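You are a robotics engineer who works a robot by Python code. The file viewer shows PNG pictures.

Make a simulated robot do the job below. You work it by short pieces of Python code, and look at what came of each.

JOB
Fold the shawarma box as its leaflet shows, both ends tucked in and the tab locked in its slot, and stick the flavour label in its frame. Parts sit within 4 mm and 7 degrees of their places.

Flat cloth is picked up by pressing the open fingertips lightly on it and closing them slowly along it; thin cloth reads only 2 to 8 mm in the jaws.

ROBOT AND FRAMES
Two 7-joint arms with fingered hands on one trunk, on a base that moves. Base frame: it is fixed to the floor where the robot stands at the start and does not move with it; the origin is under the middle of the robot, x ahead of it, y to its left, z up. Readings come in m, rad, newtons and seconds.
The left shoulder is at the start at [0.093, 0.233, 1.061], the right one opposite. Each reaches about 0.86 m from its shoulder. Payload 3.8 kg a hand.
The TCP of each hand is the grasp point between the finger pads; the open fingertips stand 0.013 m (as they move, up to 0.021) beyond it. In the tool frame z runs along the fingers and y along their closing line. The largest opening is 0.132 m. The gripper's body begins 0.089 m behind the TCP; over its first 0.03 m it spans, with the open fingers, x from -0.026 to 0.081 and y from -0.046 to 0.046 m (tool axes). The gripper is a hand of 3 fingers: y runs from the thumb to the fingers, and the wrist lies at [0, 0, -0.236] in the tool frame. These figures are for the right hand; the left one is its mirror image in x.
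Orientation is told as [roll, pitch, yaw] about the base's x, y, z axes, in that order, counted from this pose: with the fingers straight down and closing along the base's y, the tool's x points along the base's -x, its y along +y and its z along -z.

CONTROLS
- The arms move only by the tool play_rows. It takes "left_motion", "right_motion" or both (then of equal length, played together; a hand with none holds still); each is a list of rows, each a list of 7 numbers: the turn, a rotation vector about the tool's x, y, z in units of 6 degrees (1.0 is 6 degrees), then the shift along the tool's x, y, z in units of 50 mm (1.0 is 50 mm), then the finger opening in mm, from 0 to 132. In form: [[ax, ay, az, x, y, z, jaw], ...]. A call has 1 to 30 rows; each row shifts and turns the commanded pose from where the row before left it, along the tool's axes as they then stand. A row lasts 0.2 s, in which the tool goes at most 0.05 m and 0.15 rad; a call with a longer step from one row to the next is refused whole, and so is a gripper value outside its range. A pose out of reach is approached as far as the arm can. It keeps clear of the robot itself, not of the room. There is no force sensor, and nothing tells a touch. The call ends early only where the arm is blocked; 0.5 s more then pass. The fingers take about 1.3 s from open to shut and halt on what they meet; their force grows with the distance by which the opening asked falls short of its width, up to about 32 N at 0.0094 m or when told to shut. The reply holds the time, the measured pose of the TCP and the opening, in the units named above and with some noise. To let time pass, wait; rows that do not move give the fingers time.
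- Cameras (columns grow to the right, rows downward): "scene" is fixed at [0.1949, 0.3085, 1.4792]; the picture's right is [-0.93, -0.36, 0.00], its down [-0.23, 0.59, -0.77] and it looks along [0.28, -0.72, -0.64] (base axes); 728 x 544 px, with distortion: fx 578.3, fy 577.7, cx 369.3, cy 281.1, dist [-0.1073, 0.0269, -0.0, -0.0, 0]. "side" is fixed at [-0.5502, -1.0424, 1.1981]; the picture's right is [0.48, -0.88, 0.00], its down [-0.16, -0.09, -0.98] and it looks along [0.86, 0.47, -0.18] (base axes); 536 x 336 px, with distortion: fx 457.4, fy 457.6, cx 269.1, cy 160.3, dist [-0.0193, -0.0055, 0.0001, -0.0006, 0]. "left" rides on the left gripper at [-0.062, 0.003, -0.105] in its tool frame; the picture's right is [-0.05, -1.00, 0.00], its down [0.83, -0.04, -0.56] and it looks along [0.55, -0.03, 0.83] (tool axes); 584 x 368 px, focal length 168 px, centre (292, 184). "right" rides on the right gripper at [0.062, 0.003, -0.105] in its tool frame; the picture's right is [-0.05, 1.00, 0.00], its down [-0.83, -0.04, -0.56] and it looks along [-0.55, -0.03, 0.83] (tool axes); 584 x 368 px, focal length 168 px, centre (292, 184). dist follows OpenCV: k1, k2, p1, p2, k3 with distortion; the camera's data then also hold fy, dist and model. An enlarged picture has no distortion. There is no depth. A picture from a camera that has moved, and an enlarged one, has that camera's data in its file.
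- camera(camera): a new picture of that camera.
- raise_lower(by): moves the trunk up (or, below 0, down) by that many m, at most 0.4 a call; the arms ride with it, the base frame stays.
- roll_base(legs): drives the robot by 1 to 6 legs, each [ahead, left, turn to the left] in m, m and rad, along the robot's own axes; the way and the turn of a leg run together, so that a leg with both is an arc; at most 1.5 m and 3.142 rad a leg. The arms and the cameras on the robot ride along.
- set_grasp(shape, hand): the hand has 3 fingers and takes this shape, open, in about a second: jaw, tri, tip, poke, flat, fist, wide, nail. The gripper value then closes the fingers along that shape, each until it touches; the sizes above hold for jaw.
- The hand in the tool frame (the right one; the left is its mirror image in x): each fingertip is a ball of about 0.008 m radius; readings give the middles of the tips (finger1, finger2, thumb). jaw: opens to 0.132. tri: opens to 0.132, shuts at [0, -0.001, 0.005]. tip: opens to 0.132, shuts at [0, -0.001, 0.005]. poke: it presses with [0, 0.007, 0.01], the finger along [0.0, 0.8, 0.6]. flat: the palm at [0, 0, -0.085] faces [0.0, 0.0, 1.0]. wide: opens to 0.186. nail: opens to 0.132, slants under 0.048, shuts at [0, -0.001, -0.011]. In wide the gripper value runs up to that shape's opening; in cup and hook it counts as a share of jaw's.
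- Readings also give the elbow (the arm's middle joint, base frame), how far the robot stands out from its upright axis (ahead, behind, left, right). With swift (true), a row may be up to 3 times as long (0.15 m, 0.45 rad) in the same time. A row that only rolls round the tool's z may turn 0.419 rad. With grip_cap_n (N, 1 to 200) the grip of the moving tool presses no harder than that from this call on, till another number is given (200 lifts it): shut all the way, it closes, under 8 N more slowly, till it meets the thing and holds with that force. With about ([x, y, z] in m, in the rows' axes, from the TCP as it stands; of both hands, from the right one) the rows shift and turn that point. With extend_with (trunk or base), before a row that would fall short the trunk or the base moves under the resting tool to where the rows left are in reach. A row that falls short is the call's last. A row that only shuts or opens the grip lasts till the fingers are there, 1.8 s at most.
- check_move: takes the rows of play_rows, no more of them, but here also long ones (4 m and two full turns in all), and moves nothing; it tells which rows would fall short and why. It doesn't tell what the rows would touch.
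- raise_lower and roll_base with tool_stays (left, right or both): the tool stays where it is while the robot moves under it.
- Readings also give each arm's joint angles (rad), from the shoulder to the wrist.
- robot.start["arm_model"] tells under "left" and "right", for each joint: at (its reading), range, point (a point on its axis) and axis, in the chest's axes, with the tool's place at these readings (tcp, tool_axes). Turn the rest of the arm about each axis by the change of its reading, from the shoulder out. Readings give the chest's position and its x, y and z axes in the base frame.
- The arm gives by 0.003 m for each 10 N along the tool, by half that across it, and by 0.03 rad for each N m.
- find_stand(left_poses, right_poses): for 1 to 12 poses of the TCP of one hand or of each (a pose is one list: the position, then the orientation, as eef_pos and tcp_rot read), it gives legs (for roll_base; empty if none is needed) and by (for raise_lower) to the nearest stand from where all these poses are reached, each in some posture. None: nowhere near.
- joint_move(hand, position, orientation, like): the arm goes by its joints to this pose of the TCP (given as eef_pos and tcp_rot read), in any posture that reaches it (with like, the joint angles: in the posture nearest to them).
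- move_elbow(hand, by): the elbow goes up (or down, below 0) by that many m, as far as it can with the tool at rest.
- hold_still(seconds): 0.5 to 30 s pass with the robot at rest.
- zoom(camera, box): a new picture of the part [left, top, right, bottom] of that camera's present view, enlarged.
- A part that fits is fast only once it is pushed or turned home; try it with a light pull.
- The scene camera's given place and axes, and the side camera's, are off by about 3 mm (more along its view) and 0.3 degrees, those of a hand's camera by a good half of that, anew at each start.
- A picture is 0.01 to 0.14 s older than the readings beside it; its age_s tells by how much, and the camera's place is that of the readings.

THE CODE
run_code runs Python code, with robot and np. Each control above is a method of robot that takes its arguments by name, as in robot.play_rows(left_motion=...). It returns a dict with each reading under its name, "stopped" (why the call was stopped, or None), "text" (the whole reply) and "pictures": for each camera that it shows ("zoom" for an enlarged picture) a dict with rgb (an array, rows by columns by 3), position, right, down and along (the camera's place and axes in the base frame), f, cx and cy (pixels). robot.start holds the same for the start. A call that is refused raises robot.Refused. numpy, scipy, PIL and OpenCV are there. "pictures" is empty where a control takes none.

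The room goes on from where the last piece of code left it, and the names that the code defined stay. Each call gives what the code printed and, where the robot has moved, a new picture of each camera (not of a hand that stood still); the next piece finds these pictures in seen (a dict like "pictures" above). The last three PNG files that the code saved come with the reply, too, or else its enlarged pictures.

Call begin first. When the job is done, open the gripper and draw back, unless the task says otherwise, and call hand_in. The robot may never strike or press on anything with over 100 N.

Request:
begin()

```text
The code runs in /workdir/runs/start0.
time_s: 0.0
left_eef_pos: [0.4396, -0.0098, 1.0593]
left_tcp_rot: [-0.001, -0.002, 0.001]
left_gripper_width: 0.1319
left_shape: jaw
left_fingertips: [[-0.0115, 0.0745, 0.0051], [0.0121, 0.0743, 0.005], [0.0003, -0.0754, 0.0044]]
left_joint angles: [2.34, 0.684, -1.004, 1.557, -1.232, 1.96, -0.058]
left_elbow: [0.3962, 0.2591, 1.1721]
right_eef_pos: [0.2768, -0.4029, 1.0571]
right_tcp_rot: [-0.001, 0.0, 0.0]
right_gripper_width: 0.1323
right_shape: jaw
right_fingertips: [[0.012, 0.0748, 0.0044], [-0.0118, 0.0736, 0.0051], [0.0004, -0.0751, 0.0035]]
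right_joint angles: [-0.974, 1.672, 2.149, 2.086, -0.963, 2.011, 2.258]
right_elbow: [0.0594, -0.5482, 1.149]
trunk travel left (down, up): [-0.35, 0.132]
robot x, y, heading: [-0.0006, -0.0004, 0.001]
stands out: [0.527, 0.28, 0.327, 0.624]
chest position: [0.0461, 0.0008, 1.0491]
chest axes: [[0.874, 0.0, -0.4859], [0.0, 1.0, 0.0], [0.4859, 0.0, 0.874]]
at 0 s; pictures: scene, right, left, side
```

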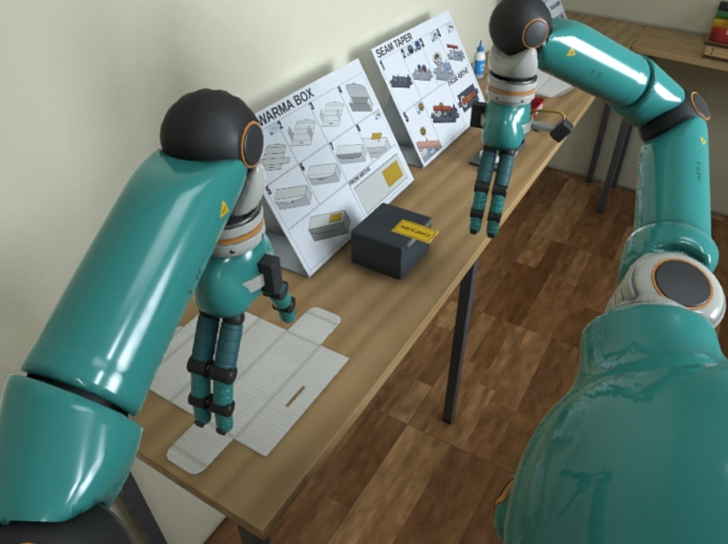

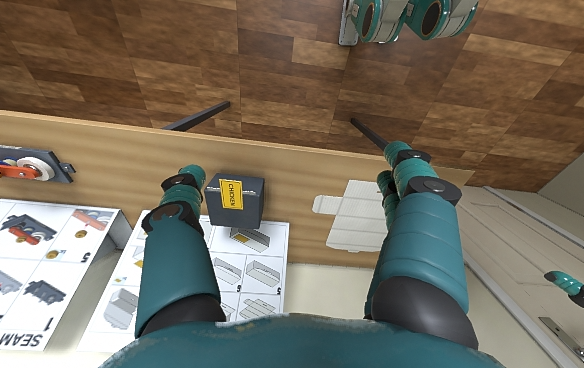

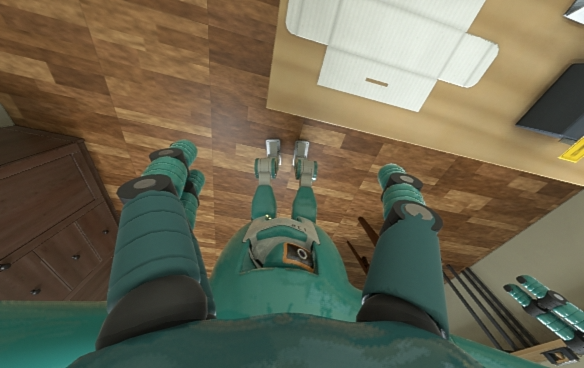

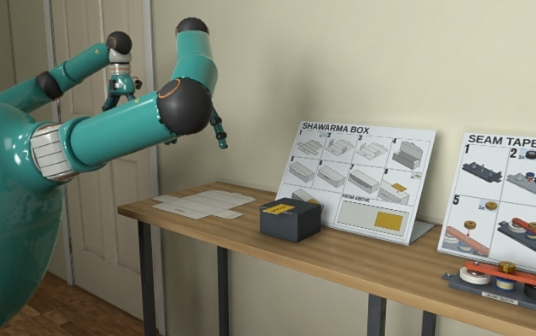

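```python
import json
print({k:(v if k not in('pictures','text') else '...') for k,v in robot.start.items()})
for k,p in robot.start['pictures'].items(): print(k,{a:b for a,b in p.items() if a!='rgb'})
r=robot.zoom(camera='side',box=[270,110,440,250])
r=robot.zoom(camera='scene',box=[240,50,430,280])
```

```text
{'stopped': None, 'text': '...', 'time_s': 0.0, 'left_eef_pos': [0.4396, -0.0098, 1.0593], 'left_tcp_rot': [-0.001, -0.002, 0.001], 'left_gripper_width': 0.1319, 'left_shape': 'jaw', 'left_fingertips': [[-0.0115, 0.0745, 0.0051], [0.0121, 0.0743, 0.005], [0.0003, -0.0754, 0.0044]], 'left_joint angles': [2.34, 0.684, -1.004, 1.557, -1.232, 1.96, -0.058], 'left_elbow': [0.3962, 0.2591, 1.1721], 'right_eef_pos': [0.2768, -0.4029, 1.0571], 'right_tcp_rot': [-0.001, 0.0, 0.0], 'right_gripper_width': 0.1323, 'right_shape': 'jaw', 'right_fingertips': [[0.012, 0.0748, 0.0044], [-0.0118, 0.0736, 0.0051], [0.0004, -0.0751, 0.0035]], 'right_joint angles': [-0.974, 1.672, 2.149, 2.086, -0.963, 2.011, 2.258], 'right_elbow': [0.0594, -0.5482, 1.149], 'trunk travel left (down, up)': [-0.35, 0.132], 'robot x, y, heading': [-0.0006, -0.0004, 0.001], 'stands out': [0.527, 0.28, 0.327, 0.624], 'chest position': [0.0461, 0.0008, 1.0491], 'chest axes': [[0.874, 0.0, -0.4859], [0.0, 1.0, 0.0], [0.4859, 0.0, 0.874]], 'pictures': '...', 'arm_model': {'left': {'at': [2.34118, 0.68504, -1.00374, 1.55631, -1.2322, 1.96018, -0.05777], 'range': [[-1.15192, 2.96706], [-0.40143, 2.56563], [-2.56563, 2.56563], [0.03491, 2.51327], [-2.86234, 2.86234], [-2.00713, 2.00713], [-3.00197, 3.00197]], 'point': [[0.02, 0.1739, 0.0], [0.0346, 0.2327, 0.0331], [0.099, 0.2489, 0.1034], [0.2447, 0.2595, 0.2779], [0.2514, 0.1769, 0.3334], [0.2237, -0.01, 0.406], [0.2504, -0.01, 0.3579]], 'axis': [[0.0, -0.9553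, -0.2955], [-0.6964, -0.2121, 0.6856], [-0.6651, -0.1681, -0.7276], [0.7322, -0.3382, -0.5912], [0.137, 0.9234, -0.3585], [0.8725, 0.0589, 0.485], [-0.4859, 0.0004, 0.874]], 'slides': [False, False, False, False, False, False, False], 'tcp': [0.3385, -0.0101, 0.1994], 'tool_axes': [[-0.874, -0.0012, -0.4859], [-0.0008, 1.0, -0.0009], [0.4859, -0.0004, -0.874]]}, 'right': {'at': [-0.97442, 1.67185, 2.14902, 2.08619, -0.96395, 2.00992, 2.25898], 'range': [[-1.15192, 2.96706], [-0.40143, 2.56563], [-2.56563, 2.56563], [0.03491, 2.51327], [-2.86234, 2.86234], [-2.00713, 2.00713], [-3.00197, 3.00197]], 'point': [[0.02, -0.1739, 0.0], [0.0031, -0.2403, 0.0085], [-0.0127, -0.334, 0.0263], [-0.0386, -0.5495, 0.095], [0.0012, -0.518, 0.1809], [0.083, -0.4017, 0.3248], [0.1098, -0.4017, 0.2768]], 'axis': [[0.0, -0.9553, 0.2955], [-0.5617, 0.2445, 0.7904], [-0.1634, -0.9693, 0.1837], [-0.9136, 0.219, 0.3426], [0.4045, 0.575, 0.7112], [-0.5549, 0.7724, -0.3089], [0.486, -0.0004, -0.874]], 'slides': [False, False, False, False, False, False, False], 'tcp': [0.1979, -0.4018, 0.1183], 'tool_axes': [[-0.874, 0.0001, -0.486], [0.0003, 1.0, -0.0003], [0.486, -0.0004, -0.874]]}}}
scene {'position': array([0.1949, 0.3085, 1.4792]), 'right': array([-0.9339, -0.3574,  0.    ]), 'down': array([-0.2271,  0.5933, -0.7723]), 'along': array([ 0.276 , -0.7213, -0.6353]), 'f': 578.3, 'cx': 369.3, 'cy': 281.1, 'fy': 577.7, 'dist': array([-0.1073,  0.0269, -0.    , -0.    ,  0.    ]), 'model': 'radial', 'age_s': 0.041}
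right {'position': array([ 0.2162, -0.3978,  1.1618]), 'right': array([5.260e-02, 9.986e-01, 4.000e-04]), 'down': array([ 0.8305, -0.0439,  0.5552]), 'along': array([ 0.5544, -0.0289, -0.8317]), 'f': 167.6, 'cx': 292.0, 'cy': 184.0, 'age_s': 0.025}
left {'position': array([ 0.5016, -0.0084,  1.1636]), 'right': array([ 5.370e-02, -9.986e-01, -2.000e-04]), 'down': array([-0.83  , -0.0448,  0.556 ]), 'along': array([-0.5552, -0.0297, -0.8311]), 'f': 167.6, 'cx': 292.0, 'cy': 184.0, 'age_s': 0.032}
side {'position': array([-0.5502, -1.0424,  1.1981]), 'right': array([ 0.4772, -0.8788,  0.    ]), 'down': array([-0.1577, -0.0856, -0.9838]), 'along': array([ 0.8645,  0.4694, -0.1794]), 'f': 457.4, 'cx': 269.1, 'cy': 160.3, 'fy': 457.6, 'dist': array([-0.0193, -0.0055,  0.0001, -0.0006,  0.    ]), 'model': 'radial', 'age_s': 0.04}
at 0 s; pictures: 002_zoom.png, 003_zoom.png
```

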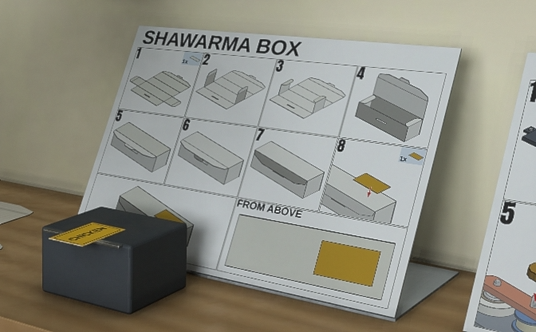

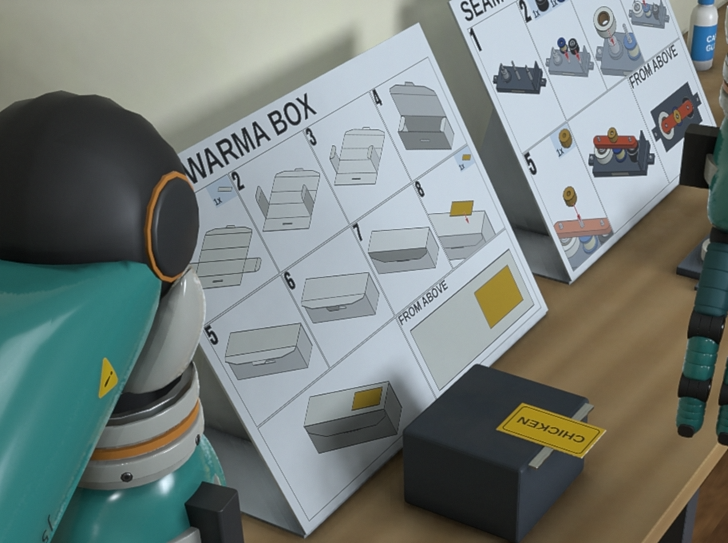

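```python
r=robot.zoom(camera='side',box=[290,122,360,172])
r=robot.zoom(camera='side',box=[350,125,425,178])
r=robot.zoom(camera='side',box=[285,155,365,200])
```

```text
at 0 s; pictures: 004_zoom.png, 005_zoom.png, 006_zoom.png
```

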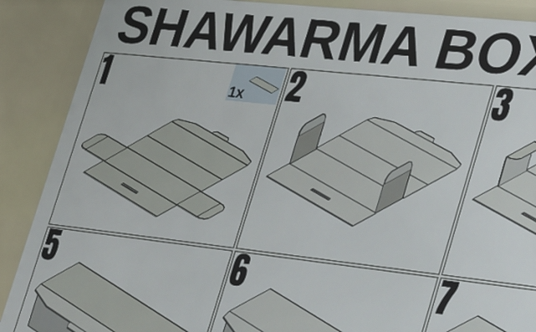

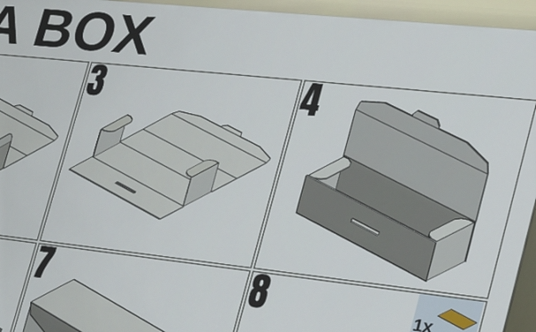

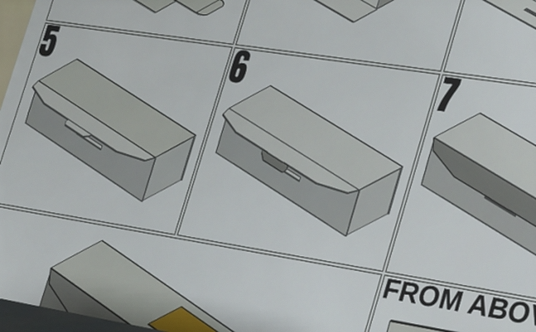

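```python
r=robot.zoom(camera='scene',box=[255,95,345,180])
r=robot.zoom(camera='scene',box=[310,70,400,165])
r=robot.zoom(camera='scene',box=[265,150,385,250])
```

```text
at 0 s; pictures: 007_zoom.png, 008_zoom.png, 009_zoom.png
```

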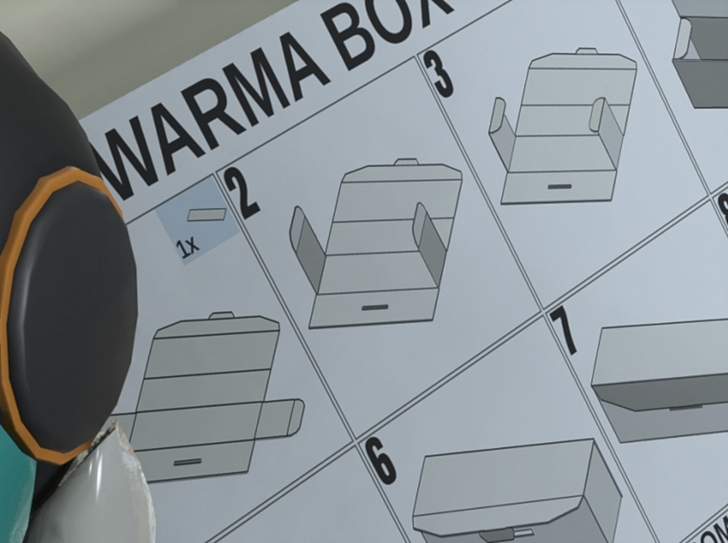

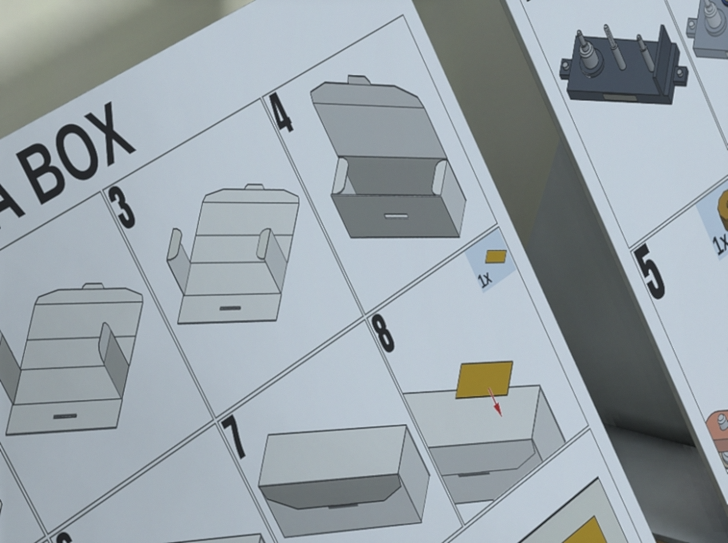

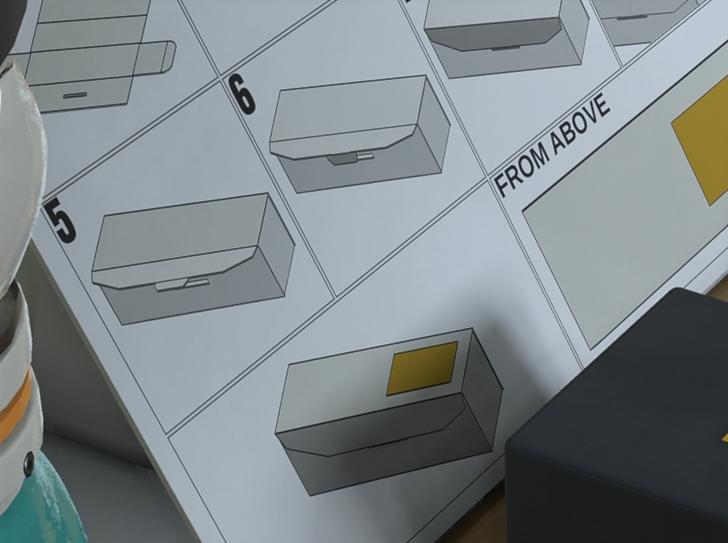

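```python
import cv2, time
from PIL import Image
from scipy.spatial.transform import Rotation as Rot
np.set_printoptions(precision=4,suppress=True,linewidth=160)
def ray(p,u,v):
    f=p['f']; fy=p.get('fy',f)
    if p.get('dist') is not None and np.any(p['dist']):
        K=np.array([[f,0,p['cx']],[0,fy,p['cy']],[0,0,1]])
        x,y=cv2.undistortPoints(np.array([[[u,v]]],float),K,np.array(p['dist'],float))[0,0]
    else:
        x,y=(u-p['cx'])/f,(v-p['cy'])/fy
    d=x*np.array(p['right'])+y*np.array(p['down'])+np.array(p['along'])
    return np.array(p['position']),d/np.linalg.norm(d)
def onz(p,u,v,z):
    o,d=ray(p,u,v); return o+d*(z-o[2])/d[2]
def proj(p,X):
    X=np.atleast_2d(np.array(X,float))-np.array(p['position'])
    c=np.stack([X@p['right'],X@p['down'],X@p['along']],1)
    x,y=c[:,0]/c[:,2],c[:,1]/c[:,2]
    if p.get('dist') is not None:
        k1,k2,p1,p2,k3=p['dist']; r2=x*x+y*y; s=1+k1*r2+k2*r2**2+k3*r2**3
        x,y=x*s+2*p1*x*y+p2*(r2+2*x*x),y*s+p1*(r2+2*y*y)+2*p2*x*y
    return np.stack([p['cx']+p['f']*x,p['cy']+p.get('fy',p['f'])*y],1)
def tri(obs):
    A=np.zeros((3,3));b=np.zeros(3);R=[]
    for p,u,v in obs:
        o,d=ray(p,u,v);M=np.eye(3)-np.outer(d,d);A+=M;b+=M@o;R.append((o,M))
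    X=np.linalg.solve(A,b)
    return X,[round(float(np.linalg.norm(M@(X-o))),4) for o,M in R]
def zoom(cam,box):
    return robot.zoom(camera=cam,box=[int(b) for b in box])['pictures']['zoom']
S0=robot.start['pictures']
zl=zoom('left',[260,0,510,157])
zs=zoom('scene',[130,290,370,480])
zd=zoom('side',[110,170,270,250])
for z in (zl,zs,zd): print({a:b for a,b in z.items() if a!='rgb'},z['rgb'].shape)
```

```text
{'position': array([ 0.5016, -0.0084,  1.1636]), 'right': array([ 0.0537, -0.9986, -0.0002]), 'down': array([-0.83  , -0.0448,  0.556 ]), 'along': array([-0.5552, -0.0297, -0.8311]), 'f': 391.5, 'cx': 74.8, 'cy': 429.8, 'age_s': 0.032} (368, 584, 3)
{'position': array([0.1949, 0.3085, 1.4792]), 'right': array([-0.9339, -0.3574,  0.    ]), 'down': array([-0.2271,  0.5933, -0.7723]), 'along': array([ 0.276 , -0.7213, -0.6353]), 'f': 1597.7, 'cx': 704.0, 'cy': -24.8, 'age_s': 0.041} (543, 728, 3)
{'position': array([-0.5502, -1.0424,  1.1981]), 'right': array([ 0.4772, -0.8788,  0.    ]), 'down': array([-0.1577, -0.0856, -0.9838]), 'along': array([ 0.8645,  0.4694, -0.1794]), 'f': 1528.4, 'cx': 532.8, 'cy': -0.6, 'age_s': 0.04} (332, 536, 3)
at 0 s; pictures: 010_zoom.png, 011_zoom.png, 012_zoom.png
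```

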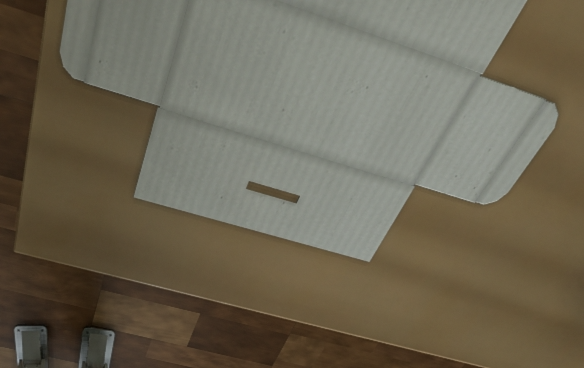

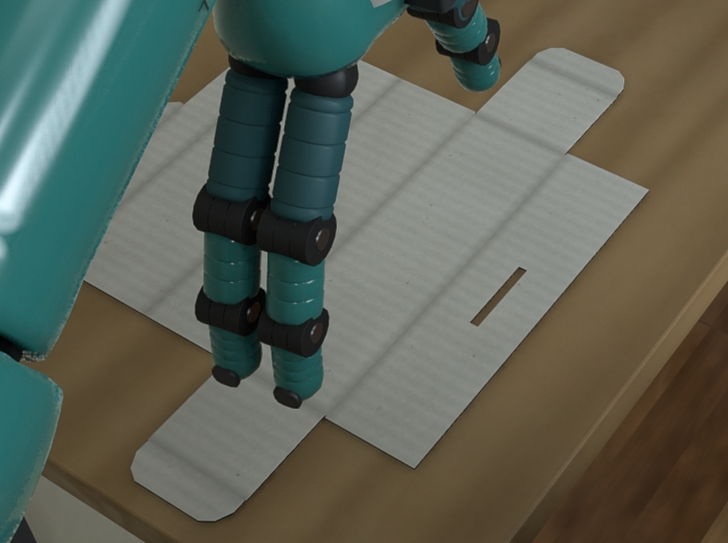

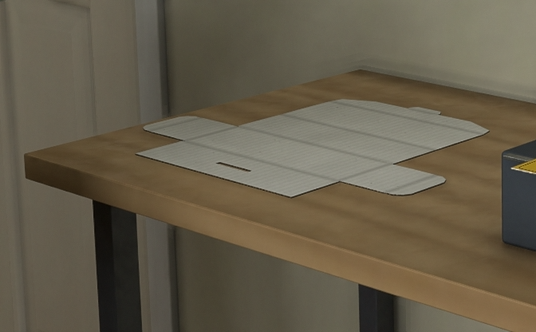

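```python
A,e=tri([(zl,134,197),(zs,415,468),(zd,135,154)]);print('front-left',A,e)
B,e=tri([(zl,370,262),(zs,649,190),(zd,292,197)]);print('front-right',B,e)
C,e=tri([(zl,415,185),(zs,566,153),(zd,339,180)]);print('base fr',C,e)
D,e=tri([(zl,160,106),(zs,325,417),(zd,183,141)]);print('base fl',D,e)
E,e=tri([(zl,481,75),(zs,475,112),(zd,393,163)]);print('base br',E,e)
T,e=tri([(zl,15,251),(S0['scene'],262,532),(zd,24,153)]);print('table corner',T,e)
print(np.linalg.norm(A-B),np.linalg.norm(B-C),np.linalg.norm(C-E),np.degrees(np.arctan2(*(A-B)[[1,0]])))
```

```text
front-left [ 0.485  -0.0577  0.8005] [0.0011, 0.0018, 0.001]
front-right [ 0.4483 -0.2678  0.8008] [0.0008, 0.0014, 0.0008]
base fr [ 0.505  -0.2762  0.8017] [0.0008, 0.0016, 0.0009]
base fl [ 0.5414 -0.0676  0.8007] [0.0005, 0.0015, 0.0016]
base br [ 0.571  -0.2883  0.8012] [0.0015, 0.0015, 0.0003]
table corner [0.4397 0.0388 0.7992] [0.0009, 0.0008, 0.0004]
0.2133553016074928 0.057307912032306 0.0670857136016974 80.0929479139877
at 0 s; pictures: none, as the robot has not moved
```

```python
R0=np.diag([-1.,1,-1])
def rpy2R(r): return Rot.from_euler('xyz',r).as_matrix()@R0
def R2rpy(R): return Rot.from_matrix(R@R0.T).as_euler('xyz')
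LAST={'r':robot.start}
def meas(h,r=None):
    r=r or LAST['r']; return np.array(r[h+'_eef_pos']),rpy2R(r[h+'_tcp_rot'])
CMD={h:[*meas(h),132.] for h in('left','right')}
def sync(h):
    p,R=meas(h); CMD[h][0]=p; CMD[h][1]=R
def upd(r):
    LAST['r']=r
    if r.get('stopped'): print('STOPPED:',r['stopped'])
    return r
z1=zoom('side',[145,190,215,225])
z2=zoom('side',[195,185,265,225])
z3=zoom('side',[250,190,330,245])
```

```text
at 0 s; pictures: 013_zoom.png, 014_zoom.png, 015_zoom.png
```

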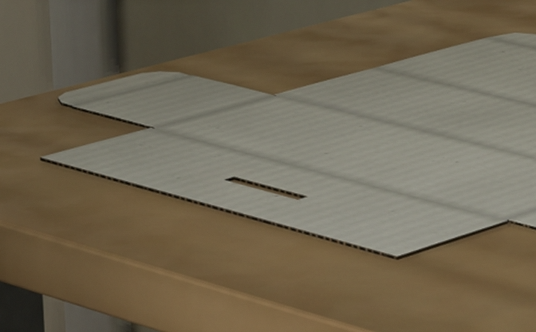

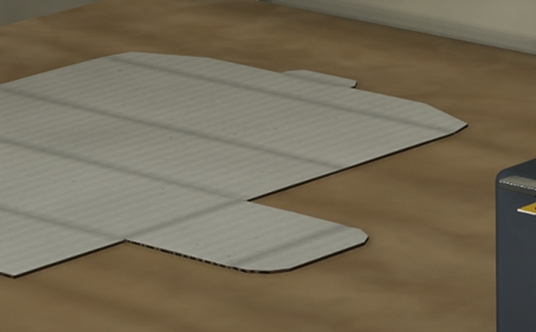

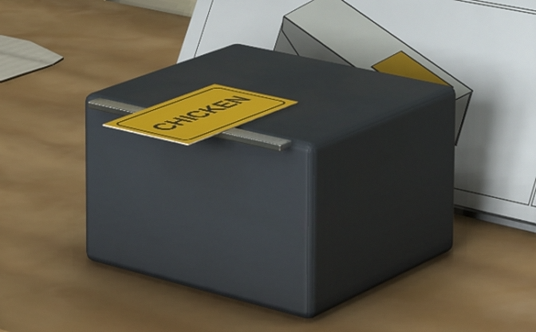

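```python
def mkrows(p,R,j,wps):
    """wps: list of (p,R,jaw,n rows). shift is along axes before the turn"""
    rows=[]
    for (p1,R1,j1,n) in wps:
        rv=Rot.from_matrix(R.T@R1).as_rotvec(); p0,Rs,j0=p.copy(),R.copy(),j
        for i in range(1,n+1):
            t=i/n; pn=p0+(p1-p0)*t; Rn=Rs@Rot.from_rotvec(rv*t).as_matrix()
            rows.append([*(Rot.from_matrix(R.T@Rn).as_rotvec()/np.radians(6)),*(R.T@(pn-p)/0.05),float(np.clip(j0+(j1-j0)*t,0,186))])
            p,R=pn,Rn
        j=j1
    return rows,[p,R,j]
def nsteps(p,R,p1,R1,v,w):
    return max(1,int(np.ceil(max(np.linalg.norm(p1-p)/v,np.linalg.norm(Rot.from_matrix(R.T@R1).as_rotvec())/w)-1e-6)))
def fill(h,wps):
    p,R,j=CMD[h]; out=[]
    for w in wps:
        w=list(w)+[None]*(3-len(w))
        p1=p if w[0] is None else np.array(w[0],float); R1=R if w[1] is None else w[1]; j1=j if w[2] is None else w[2]
        out.append((p1,R1,j1)); p,R,j=p1,R1,j1
    return out
def plan(L=None,Rr=None,v=0.03,w=0.12,nmin=1):
    W={h:fill(h,x) for h,x in(('left',L),('right',Rr)) if x is not None}
    m=max(len(x) for x in W.values())
    for h in W:
        while len(W[h])<m: W[h].append(W[h][-1])
    ns=[]
    for i in range(m):
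        n=nmin
        for h in W:
            p,R=(CMD[h][:2] if i==0 else W[h][i-1][:2]); n=max(n,nsteps(p,R,W[h][i][0],W[h][i][1],v,w))
        ns.append(n)
    return {h:mkrows(*CMD[h],[(*W[h][i],ns[i]) for i in range(m)]) for h in W}
def integ(c,rows):
    p,R,j=c
    for r in rows:
        p=p+R@np.array(r[3:6])*0.05; R=R@Rot.from_rotvec(np.array(r[:3])*np.radians(6)).as_matrix(); j=r[6]
    return [p,R,j]
def err(h):
    p,R=meas(h); return (p-CMD[h][0])*1000,np.degrees(Rot.from_matrix(R@CMD[h][1].T).as_rotvec())
def go(L=None,Rr=None,v=0.03,w=0.12,nmin=1,quiet=False,**kw):
    P=plan(L,Rr,v,w,nmin); n=len(next(iter(P.values()))[0]); ok=True
    for s in range(0,n,30):
        r=upd(robot.play_rows(**{h+'_motion':[list(map(float,x)) for x in P[h][0][s:s+30]] for h in P},**kw))
        for h in P: CMD[h]=integ(CMD[h],P[h][0][s:s+30])
        if r['stopped']:
            ok=False; print(r['text'][:600])
            for h in P: print(h,'off by',err(h)); sync(h)
            break
    if not quiet:
        for h in P:
            e=err(h); print(h,'t',r['time_s'],'pos',np.array(r[h+'_eef_pos']),'err mm',e[0].round(1),'deg',e[1].round(1),'w',r[h+'_gripper_width'])
    return ok
def check(L=None,Rr=None):
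    P=plan(L,Rr,0.4,0.8)
    r=robot.check_move(**{h+'_motion':[list(map(float,x)) for x in P[h][0]] for h in P}); print(r['text'])
def Rx(a): return Rot.from_euler('x',a,degrees=True).as_matrix()
def Ry(a): return Rot.from_euler('y',a,degrees=True).as_matrix()
def Rz(a): return Rot.from_euler('z',a,degrees=True).as_matrix()
Rl=Rz(-10)@Ry(-30)@R0
print(Rl)
check(L=[([0.66,-0.19,1.02],Rl)])
```

```text
[[-0.8529  0.1736  0.4924]
 [ 0.1504  0.9848 -0.0868]
 [-0.5     0.     -0.866 ]]
left hand would fall short: row 1 (row 1: the arm is stretched; short by 0.005 m and 0.0 rad; the last pose is in reach with the trunk moved by 0.05 m; with extend_with the robot looks for a place from which the rows are in reach)
left fingertips at the last pose, as now bent (base frame): [[0.685, -0.12, 1.021], [0.665, -0.116, 1.009], [0.649, -0.264, 1.016]]
at 0 s; pictures: scene, side
```

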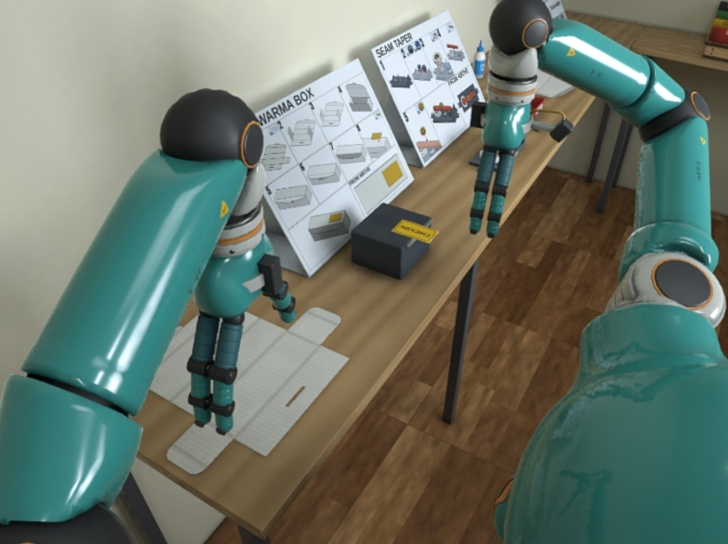

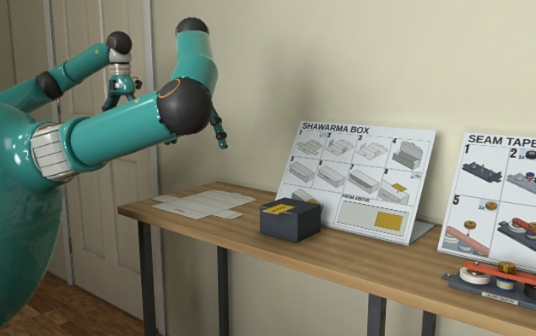

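```python
r=upd(robot.roll_base(legs=[[0.081,-0.095,0],[0,0,np.radians(-10)]]))
print(r['text'])
sync('left');sync('right')
check(L=[([0.66,-0.19,1.02],Rl)])
```

```text
time_s: 2.3
left_eef_pos: [0.5132, -0.1833, 1.0583]
left_tcp_rot: [-0.002, 0.0, -0.174]
left_gripper_width: 0.1319
left_shape: jaw
left_fingertips: [[-0.0115, 0.0745, 0.0051], [0.0121, 0.0743, 0.005], [0.0003, -0.0754, 0.0044]]
left_joint angles: [2.342, 0.684, -1.004, 1.555, -1.232, 1.96, -0.058]
left_elbow: [0.5161, 0.094, 1.1716]
right_eef_pos: [0.2826, -0.5398, 1.0561]
right_tcp_rot: [0.001, 0.001, -0.178]
right_gripper_width: 0.1323
right_shape: jaw
right_fingertips: [[0.012, 0.0748, 0.0044], [-0.0118, 0.0736, 0.0051], [0.0004, -0.0751, 0.0035]]
right_joint angles: [-0.974, 1.672, 2.149, 2.086, -0.963, 2.009, 2.258]
right_elbow: [0.0423, -0.6452, 1.149]
trunk travel left (down, up): [-0.35, 0.132]
robot x, y, heading: [0.0814, -0.0977, -0.174]
stands out: [0.527, 0.28, 0.327, 0.624]
chest position: [0.1269, -0.1029, 1.0491]
chest axes: [[0.8603, -0.1536, -0.4862], [0.1757, 0.9844, 0.0], [0.4786, -0.0855, 0.8738]]
every row is in reach
left fingertips at the last pose, as now bent (base frame): [[0.684, -0.118, 1.022], [0.663, -0.115, 1.01], [0.647, -0.263, 1.017]]
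at 2 s; pictures: scene, right, left, side
```

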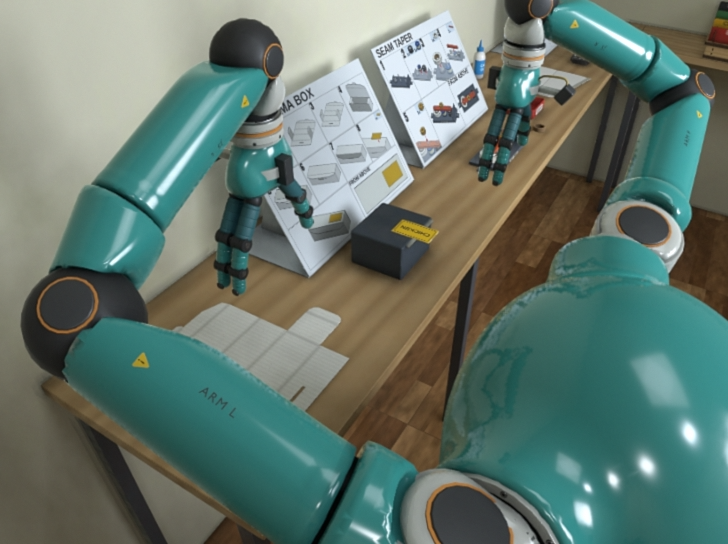

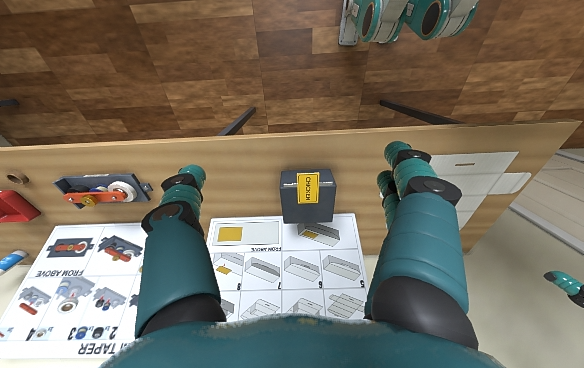

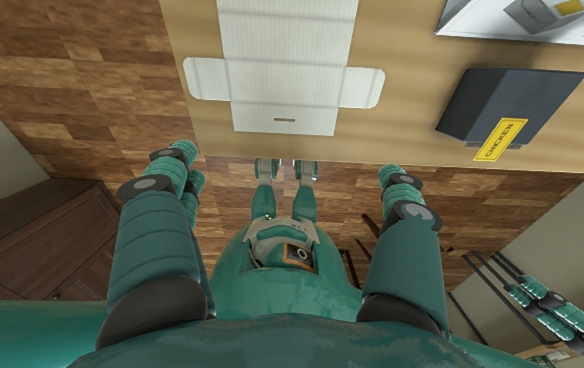

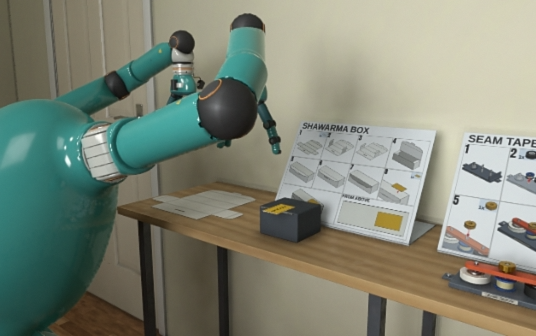

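```python
go(L=[([0.61,-0.19,1.02],Rl)])
pl=robot.camera(camera='left')['pictures']['left']
zl=zoom('left',[172,70,412,260])
```

```text
left t 3.7 pos [ 0.6078 -0.1897  1.0208] err mm [-2.2  0.3  0.8] deg [-0.   0.2 -0.1] w 0.1319
at 4 s; pictures: scene, left, side, 023_zoom.png
```

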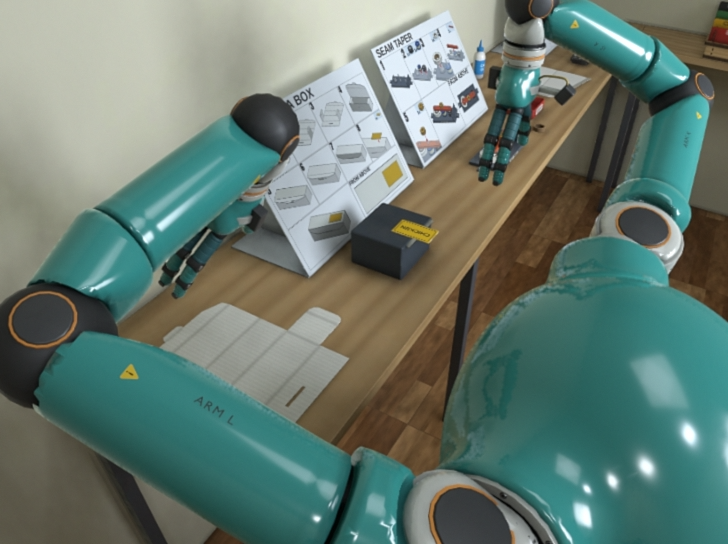

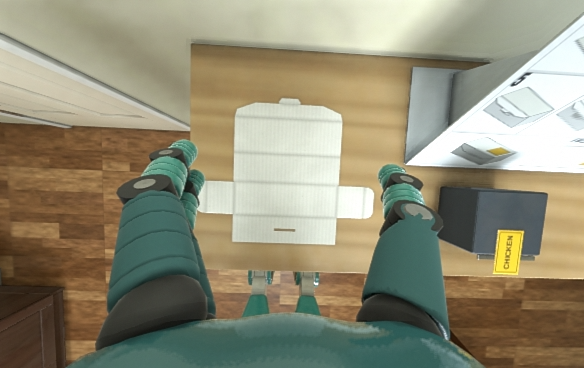

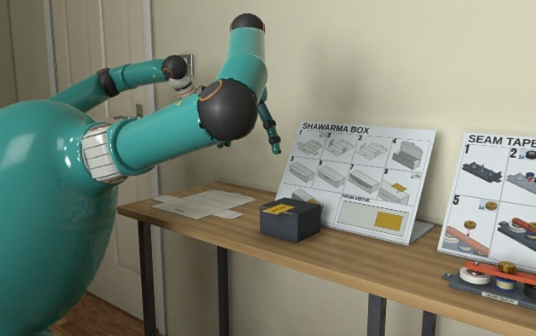

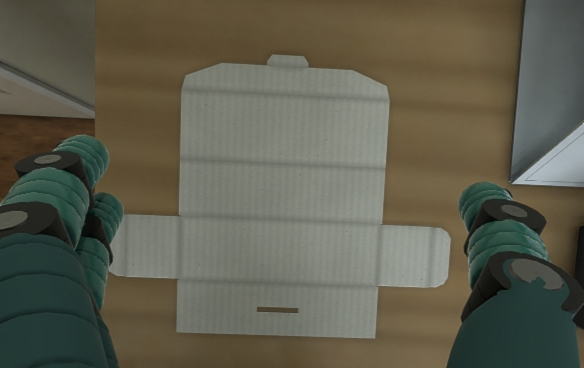

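```python
TH=-10.0
RW=Rz(TH); OW=np.array([0.556,-0.178,0.80])
def W2B(x): return OW+np.array(x,float)/1000@RW.T
def B2W(x): return (np.array(x,float)-OW)@RW*1000
def ortho(pics,a0,a1,b0,b1,z=1.5,s=3,grid=10,name='ortho.png',gain=1.0,save=True):
    """top view: up = +a (ahead), left = +b"""
    H=int((a1-a0)*s);Wd=int((b1-b0)*s)
    aa=a1-(np.arange(H)+.5)/s; bb=b1-(np.arange(Wd)+.5)/s
    Ag,Bg=np.meshgrid(aa,bb,indexing='ij')
    P=W2B(np.stack([Ag.ravel(),Bg.ravel(),np.full(Ag.size,z)],1))
    out=np.zeros((H,Wd,3),np.uint8)
    for p in pics:
        uv=proj(p,P).reshape(H,Wd,2).astype(np.float32)
        im=cv2.remap(np.ascontiguousarray(p['rgb']),uv[...,0],uv[...,1],cv2.INTER_CUBIC)
        h,w=p['rgb'].shape[:2]; m=(uv[...,0]>1)&(uv[...,0]<w-2)&(uv[...,1]>1)&(uv[...,1]<h-2)
        out[m]=im[m]
    out=np.clip(out*gain,0,255).astype(np.uint8); raw=out.copy()
    if grid:
        for a in range(int(np.ceil(a0/grid))*grid,int(a1)+1,grid):
            y=int((a1-a)*s); big=a%(5*grid)==0
            cv2.line(out,(0,y),(14 if big else 6,y),(255,255,0),1)
            if big: cv2.putText(out,str(a),(16,y+4),0,0.4,(255,255,0),1)
            for b in range(int(np.ceil(b0/grid))*grid,int(b1)+1,grid):
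                x=int((b1-b)*s); cv2.circle(out,(x,y),1 if (big and b%(5*grid)==0) else 0,(255,0,0),-1)
        for b in range(int(np.ceil(b0/grid))*grid,int(b1)+1,grid):
            x=int((b1-b)*s); big=b%(5*grid)==0
            cv2.line(out,(x,0),(x,14 if big else 6),(255,255,0),1)
            if big: cv2.putText(out,str(b),(x-12,26),0,0.4,(255,255,0),1)
    if save: Image.fromarray(out).save(name)
    return raw
zs_=[zl]+[zoom('left',[x,y,x+110,y+69]) for x in(185,280) for y in (85,135,185)]
raw=ortho(zs_,-110,230,-200,200,gain=1.3)
```

```text
at 4 s; pictures: ortho.png
```

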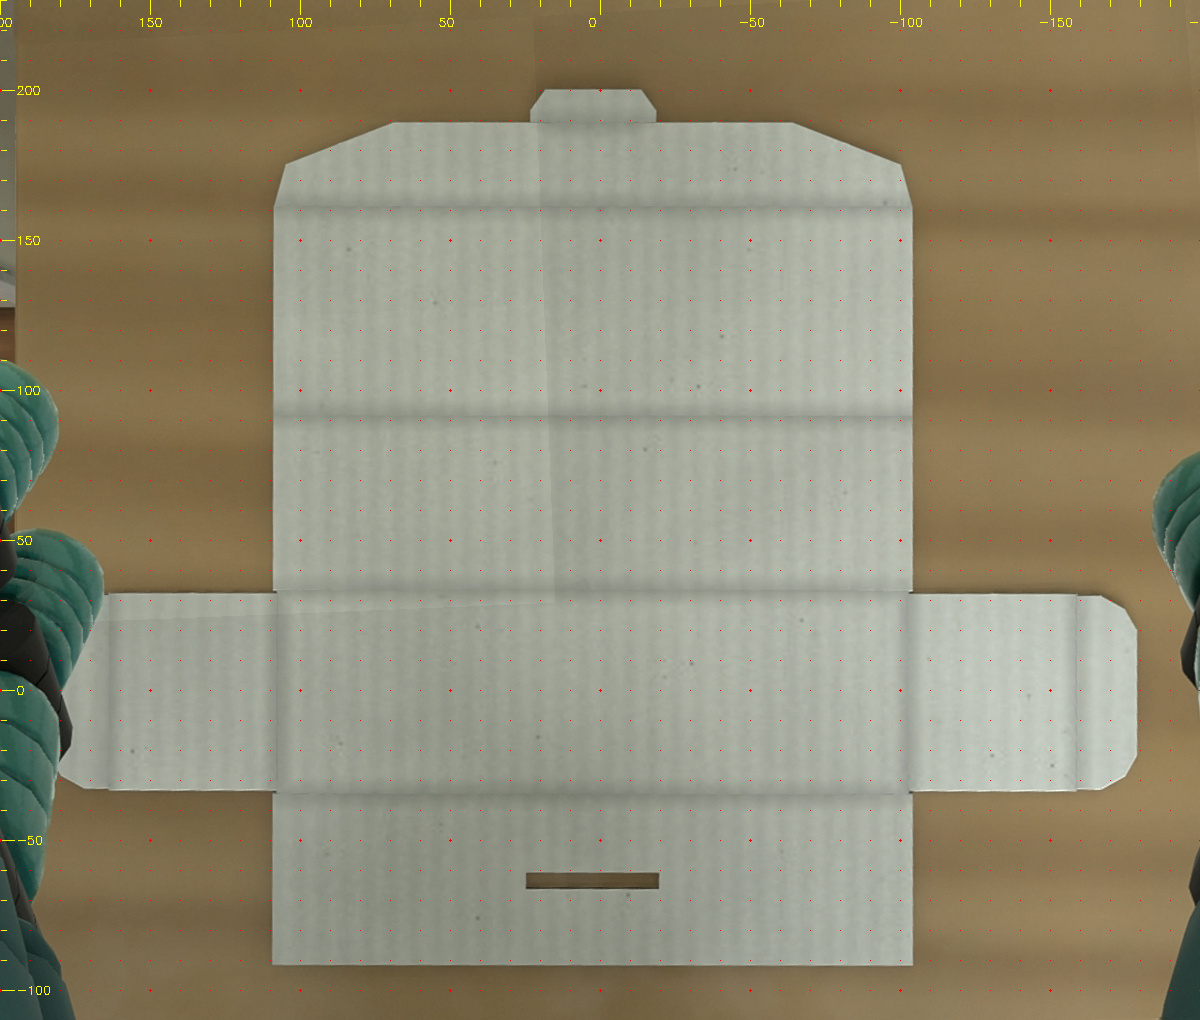

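```python
Rr0=RW@R0
go(Rr=[(W2B([-120,-300,240]),Rr0),(W2B([-40,-230,130]),Rz(28)@R0)])
def zoomat(cam,X,half,pic=None):
    p=pic or robot.camera(camera=cam)['pictures'][cam]
    u,v=proj(p,X)[0]; h,w=p['rgb'].shape[:2]; hh=half*h/w
    u=np.clip(u,half,w-half); v=np.clip(v,hh,h-hh)
    return zoom(cam,[round(u-half),round(v-hh),round(u+half),round(v+hh)])
r=upd(robot.set_grasp(shape='nail',hand='right')); print(r['right_gripper_width'],r['right_fingertips'])
for j in (100,70,48,40):
    go(Rr=[(None,None,j)],quiet=True); print(j,LAST['r']['right_gripper_width'],LAST['r']['right_fingertips'])
z=zoomat('side',CMD['right'][0]+[0,0,0.03],50,S0['side'])
z=zoomat('scene',CMD['right'][0]+[0,0,0.02],60,S0['scene'])
z=zoom('right',[212,110,372,210])
```

```text
right t 6.5 pos [ 0.4772 -0.3951  0.9301] err mm [0.5 2.5 0.1] deg [-0.1  0.1 -0.2] w 0.1323
0.1323 [[0.012, 0.0748, 0.0044], [-0.0118, 0.0736, 0.0051], [0.0004, -0.0751, 0.0035]]
100 0.095 [[0.0121, 0.0524, 0.0061], [-0.0125, 0.0518, 0.0057], [-0.0001, -0.0528, 0.0049]]
70 0.0704 [[0.0121, 0.0422, 0.0041], [-0.0114, 0.0422, 0.0033], [0.0, -0.044, 0.0035]]
48 0.0491 [[0.0124, 0.0319, -0.0104], [-0.0122, 0.032, -0.0099], [0.0003, -0.0329, -0.0116]]
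40 0.0384 [[0.0127, 0.026, -0.0111], [-0.0124, 0.0263, -0.0108], [0.0006, -0.0266, -0.0116]]
at 12 s; pictures: scene, right, side, 037_zoom.png, 038_zoom.png, 039_zoom.png
```

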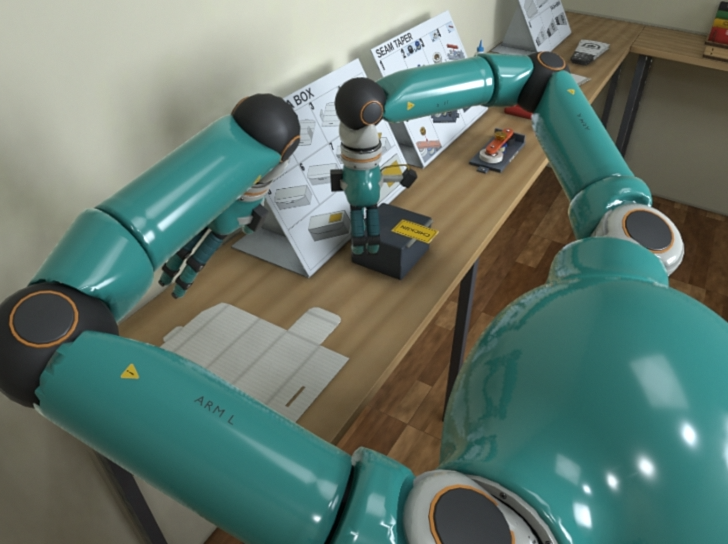

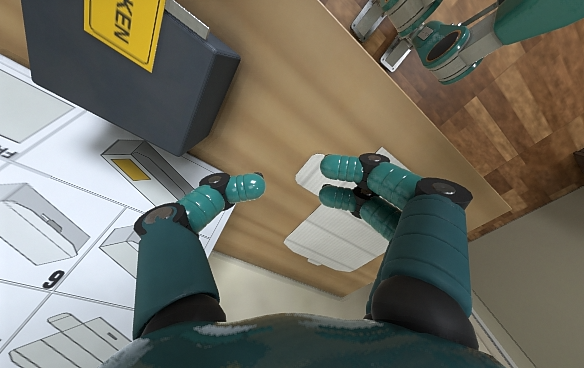

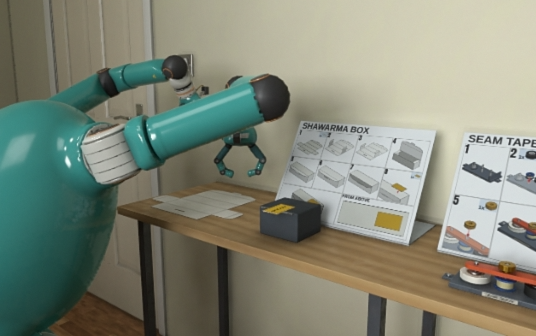

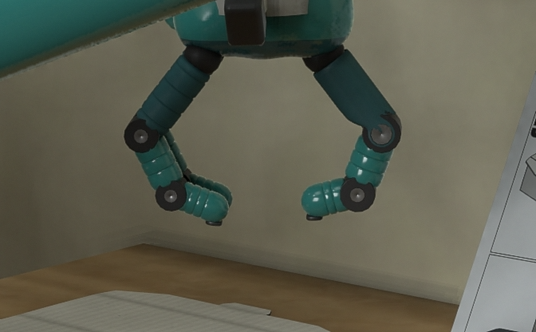

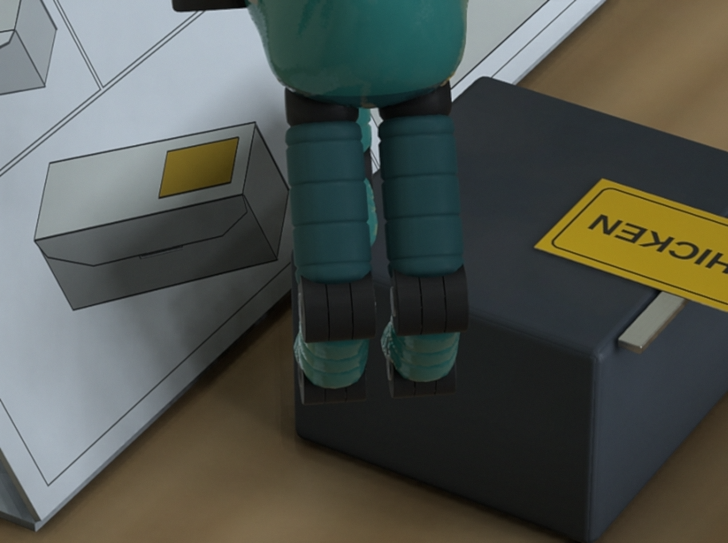

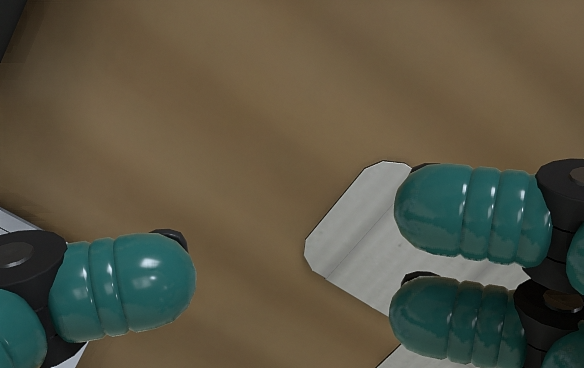

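```python
def planeview(p,O,ex,ey,x0,x1,y0,y1,s=4,grid=10,gain=1.3):
    """resample picture on plane O + x*ex + y*ey (mm); x to the right, y up"""
    H=int((y1-y0)*s);Wd=int((x1-x0)*s)
    yy=y1-(np.arange(H)+.5)/s; xx=x0+(np.arange(Wd)+.5)/s
    Y,X=np.meshgrid(yy,xx,indexing='ij')
    P=O+(X.ravel()[:,None]*ex+Y.ravel()[:,None]*ey)/1000
    uv=proj(p,P).reshape(H,Wd,2).astype(np.float32)
    out=cv2.remap(np.ascontiguousarray(p['rgb']),uv[...,0],uv[...,1],cv2.INTER_CUBIC)
    out=np.clip(out*gain,0,255).astype(np.uint8)
    if grid:
        for y in range(int(np.ceil(y0/grid))*grid,int(y1)+1,grid):
            v=int((y1-y)*s)
            if y%(2*grid)==0: cv2.putText(out,str(y),(2,v+4),0,0.35,(255,255,0),1)
            for x in range(int(np.ceil(x0/grid))*grid,int(x1)+1,grid):
                cv2.circle(out,(int((x-x0)*s),v),1 if(x==0 or y==0) else 0,(255,0,0),-1)
        for x in range(int(np.ceil(x0/grid))*grid,int(x1)+1,grid):
            if x%(2*grid)==0: cv2.putText(out,str(x),(int((x-x0)*s)-10,12),0,0.35,(255,255,0),1)
    return out
def prof(label):
    p,R=meas('right'); z=zoomat('side',p+[0,0,0.035],48,S0['side'])
    im=planeview(z,p,R[:,1],-R[:,2],-90,90,-30,95,s=3); cv2.putText(im,label,(200,40),0,0.6,(255,255,255),1); print(label,LAST['r']['right_gripper_width'],LAST['r']['right_fingertips']); return im
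ims=[prof('nail40')]
p,R=meas('right'); zn=zoomat('side',p+[0,0,0.01],30,S0['side'])
Image.fromarray(planeview(zn,p,R[:,1],-R[:,2],-60,60,-15,35,s=10,grid=5)).save('nail.png')
go(Rr=[(None,None,0)],quiet=True); ims.append(prof('nail0'))
upd(robot.set_grasp(shape='jaw',hand='right')); CMD['right'][2]=132; ims.append(prof('jaw132'))
for j in (70,30,0):
    go(Rr=[(None,None,j)],quiet=True); ims.append(prof('jaw%d'%j))
Image.fromarray(np.vstack([np.hstack(ims[:2]),np.hstack(ims[2:4]),np.hstack(ims[4:6])])).save('shapes.png')
ims=[]
for sh in('poke','flat','fist','tip'):
    upd(robot.set_grasp(shape=sh,hand='right')); CMD['right'][2]=132
    if sh=='tip': go(Rr=[(None,None,0)],quiet=True)
    ims.append(prof(sh))
Image.fromarray(np.vstack([np.hstack(ims[:2]),np.hstack(ims[2:4])])).save('shapes2.png')
```

```text
nail40 0.0384 [[0.0127, 0.026, -0.0111], [-0.0124, 0.0263, -0.0108], [0.0006, -0.0266, -0.0116]]
nail0 0.0 [[0.0118, 0.0016, -0.0121], [-0.0122, 0.0013, -0.0121], [-0.0005, -0.0065, -0.0146]]
jaw132 0.1305 [[0.0116, 0.0659, 0.0082], [-0.0115, 0.0664, 0.0082], [0.0004, -0.0709, 0.006]]
jaw70 0.0683 [[0.0123, 0.042, 0.0054], [-0.0116, 0.0419, 0.005], [-0.0002, -0.0444, 0.0037]]
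jaw30 0.0298 [[0.0118, 0.0228, 0.0041], [-0.0117, 0.0229, 0.005], [0.0003, -0.0229, 0.0038]]
jaw0 0.0001 [[0.0117, 0.001, 0.0039], [-0.012, 0.0013, 0.0039], [-0.0004, -0.0027, 0.002]]
poke 0.0001 [[0.0123, 0.0152, -0.0184], [-0.0121, 0.0148, -0.0171], [0.0, 0.0266, -0.0126]]
flat 0.0001 [[0.0122, 0.0131, 0.0158], [-0.0124, 0.0129, 0.0141], [-0.001, 0.0205, 0.002]]
fist 0.0001 [[0.0118, -0.0351, -0.0744], [-0.0119, -0.0359, -0.0746], [0.0002, 0.0112, -0.0048]]
tip 0.0 [[0.012, -0.0281, -0.0161], [-0.0118, -0.0285, -0.0172], [-0.0001, -0.0011, 0.0039]]
at 31 s; pictures: scene, right, side, nail.png, shapes.png, shapes2.png
```

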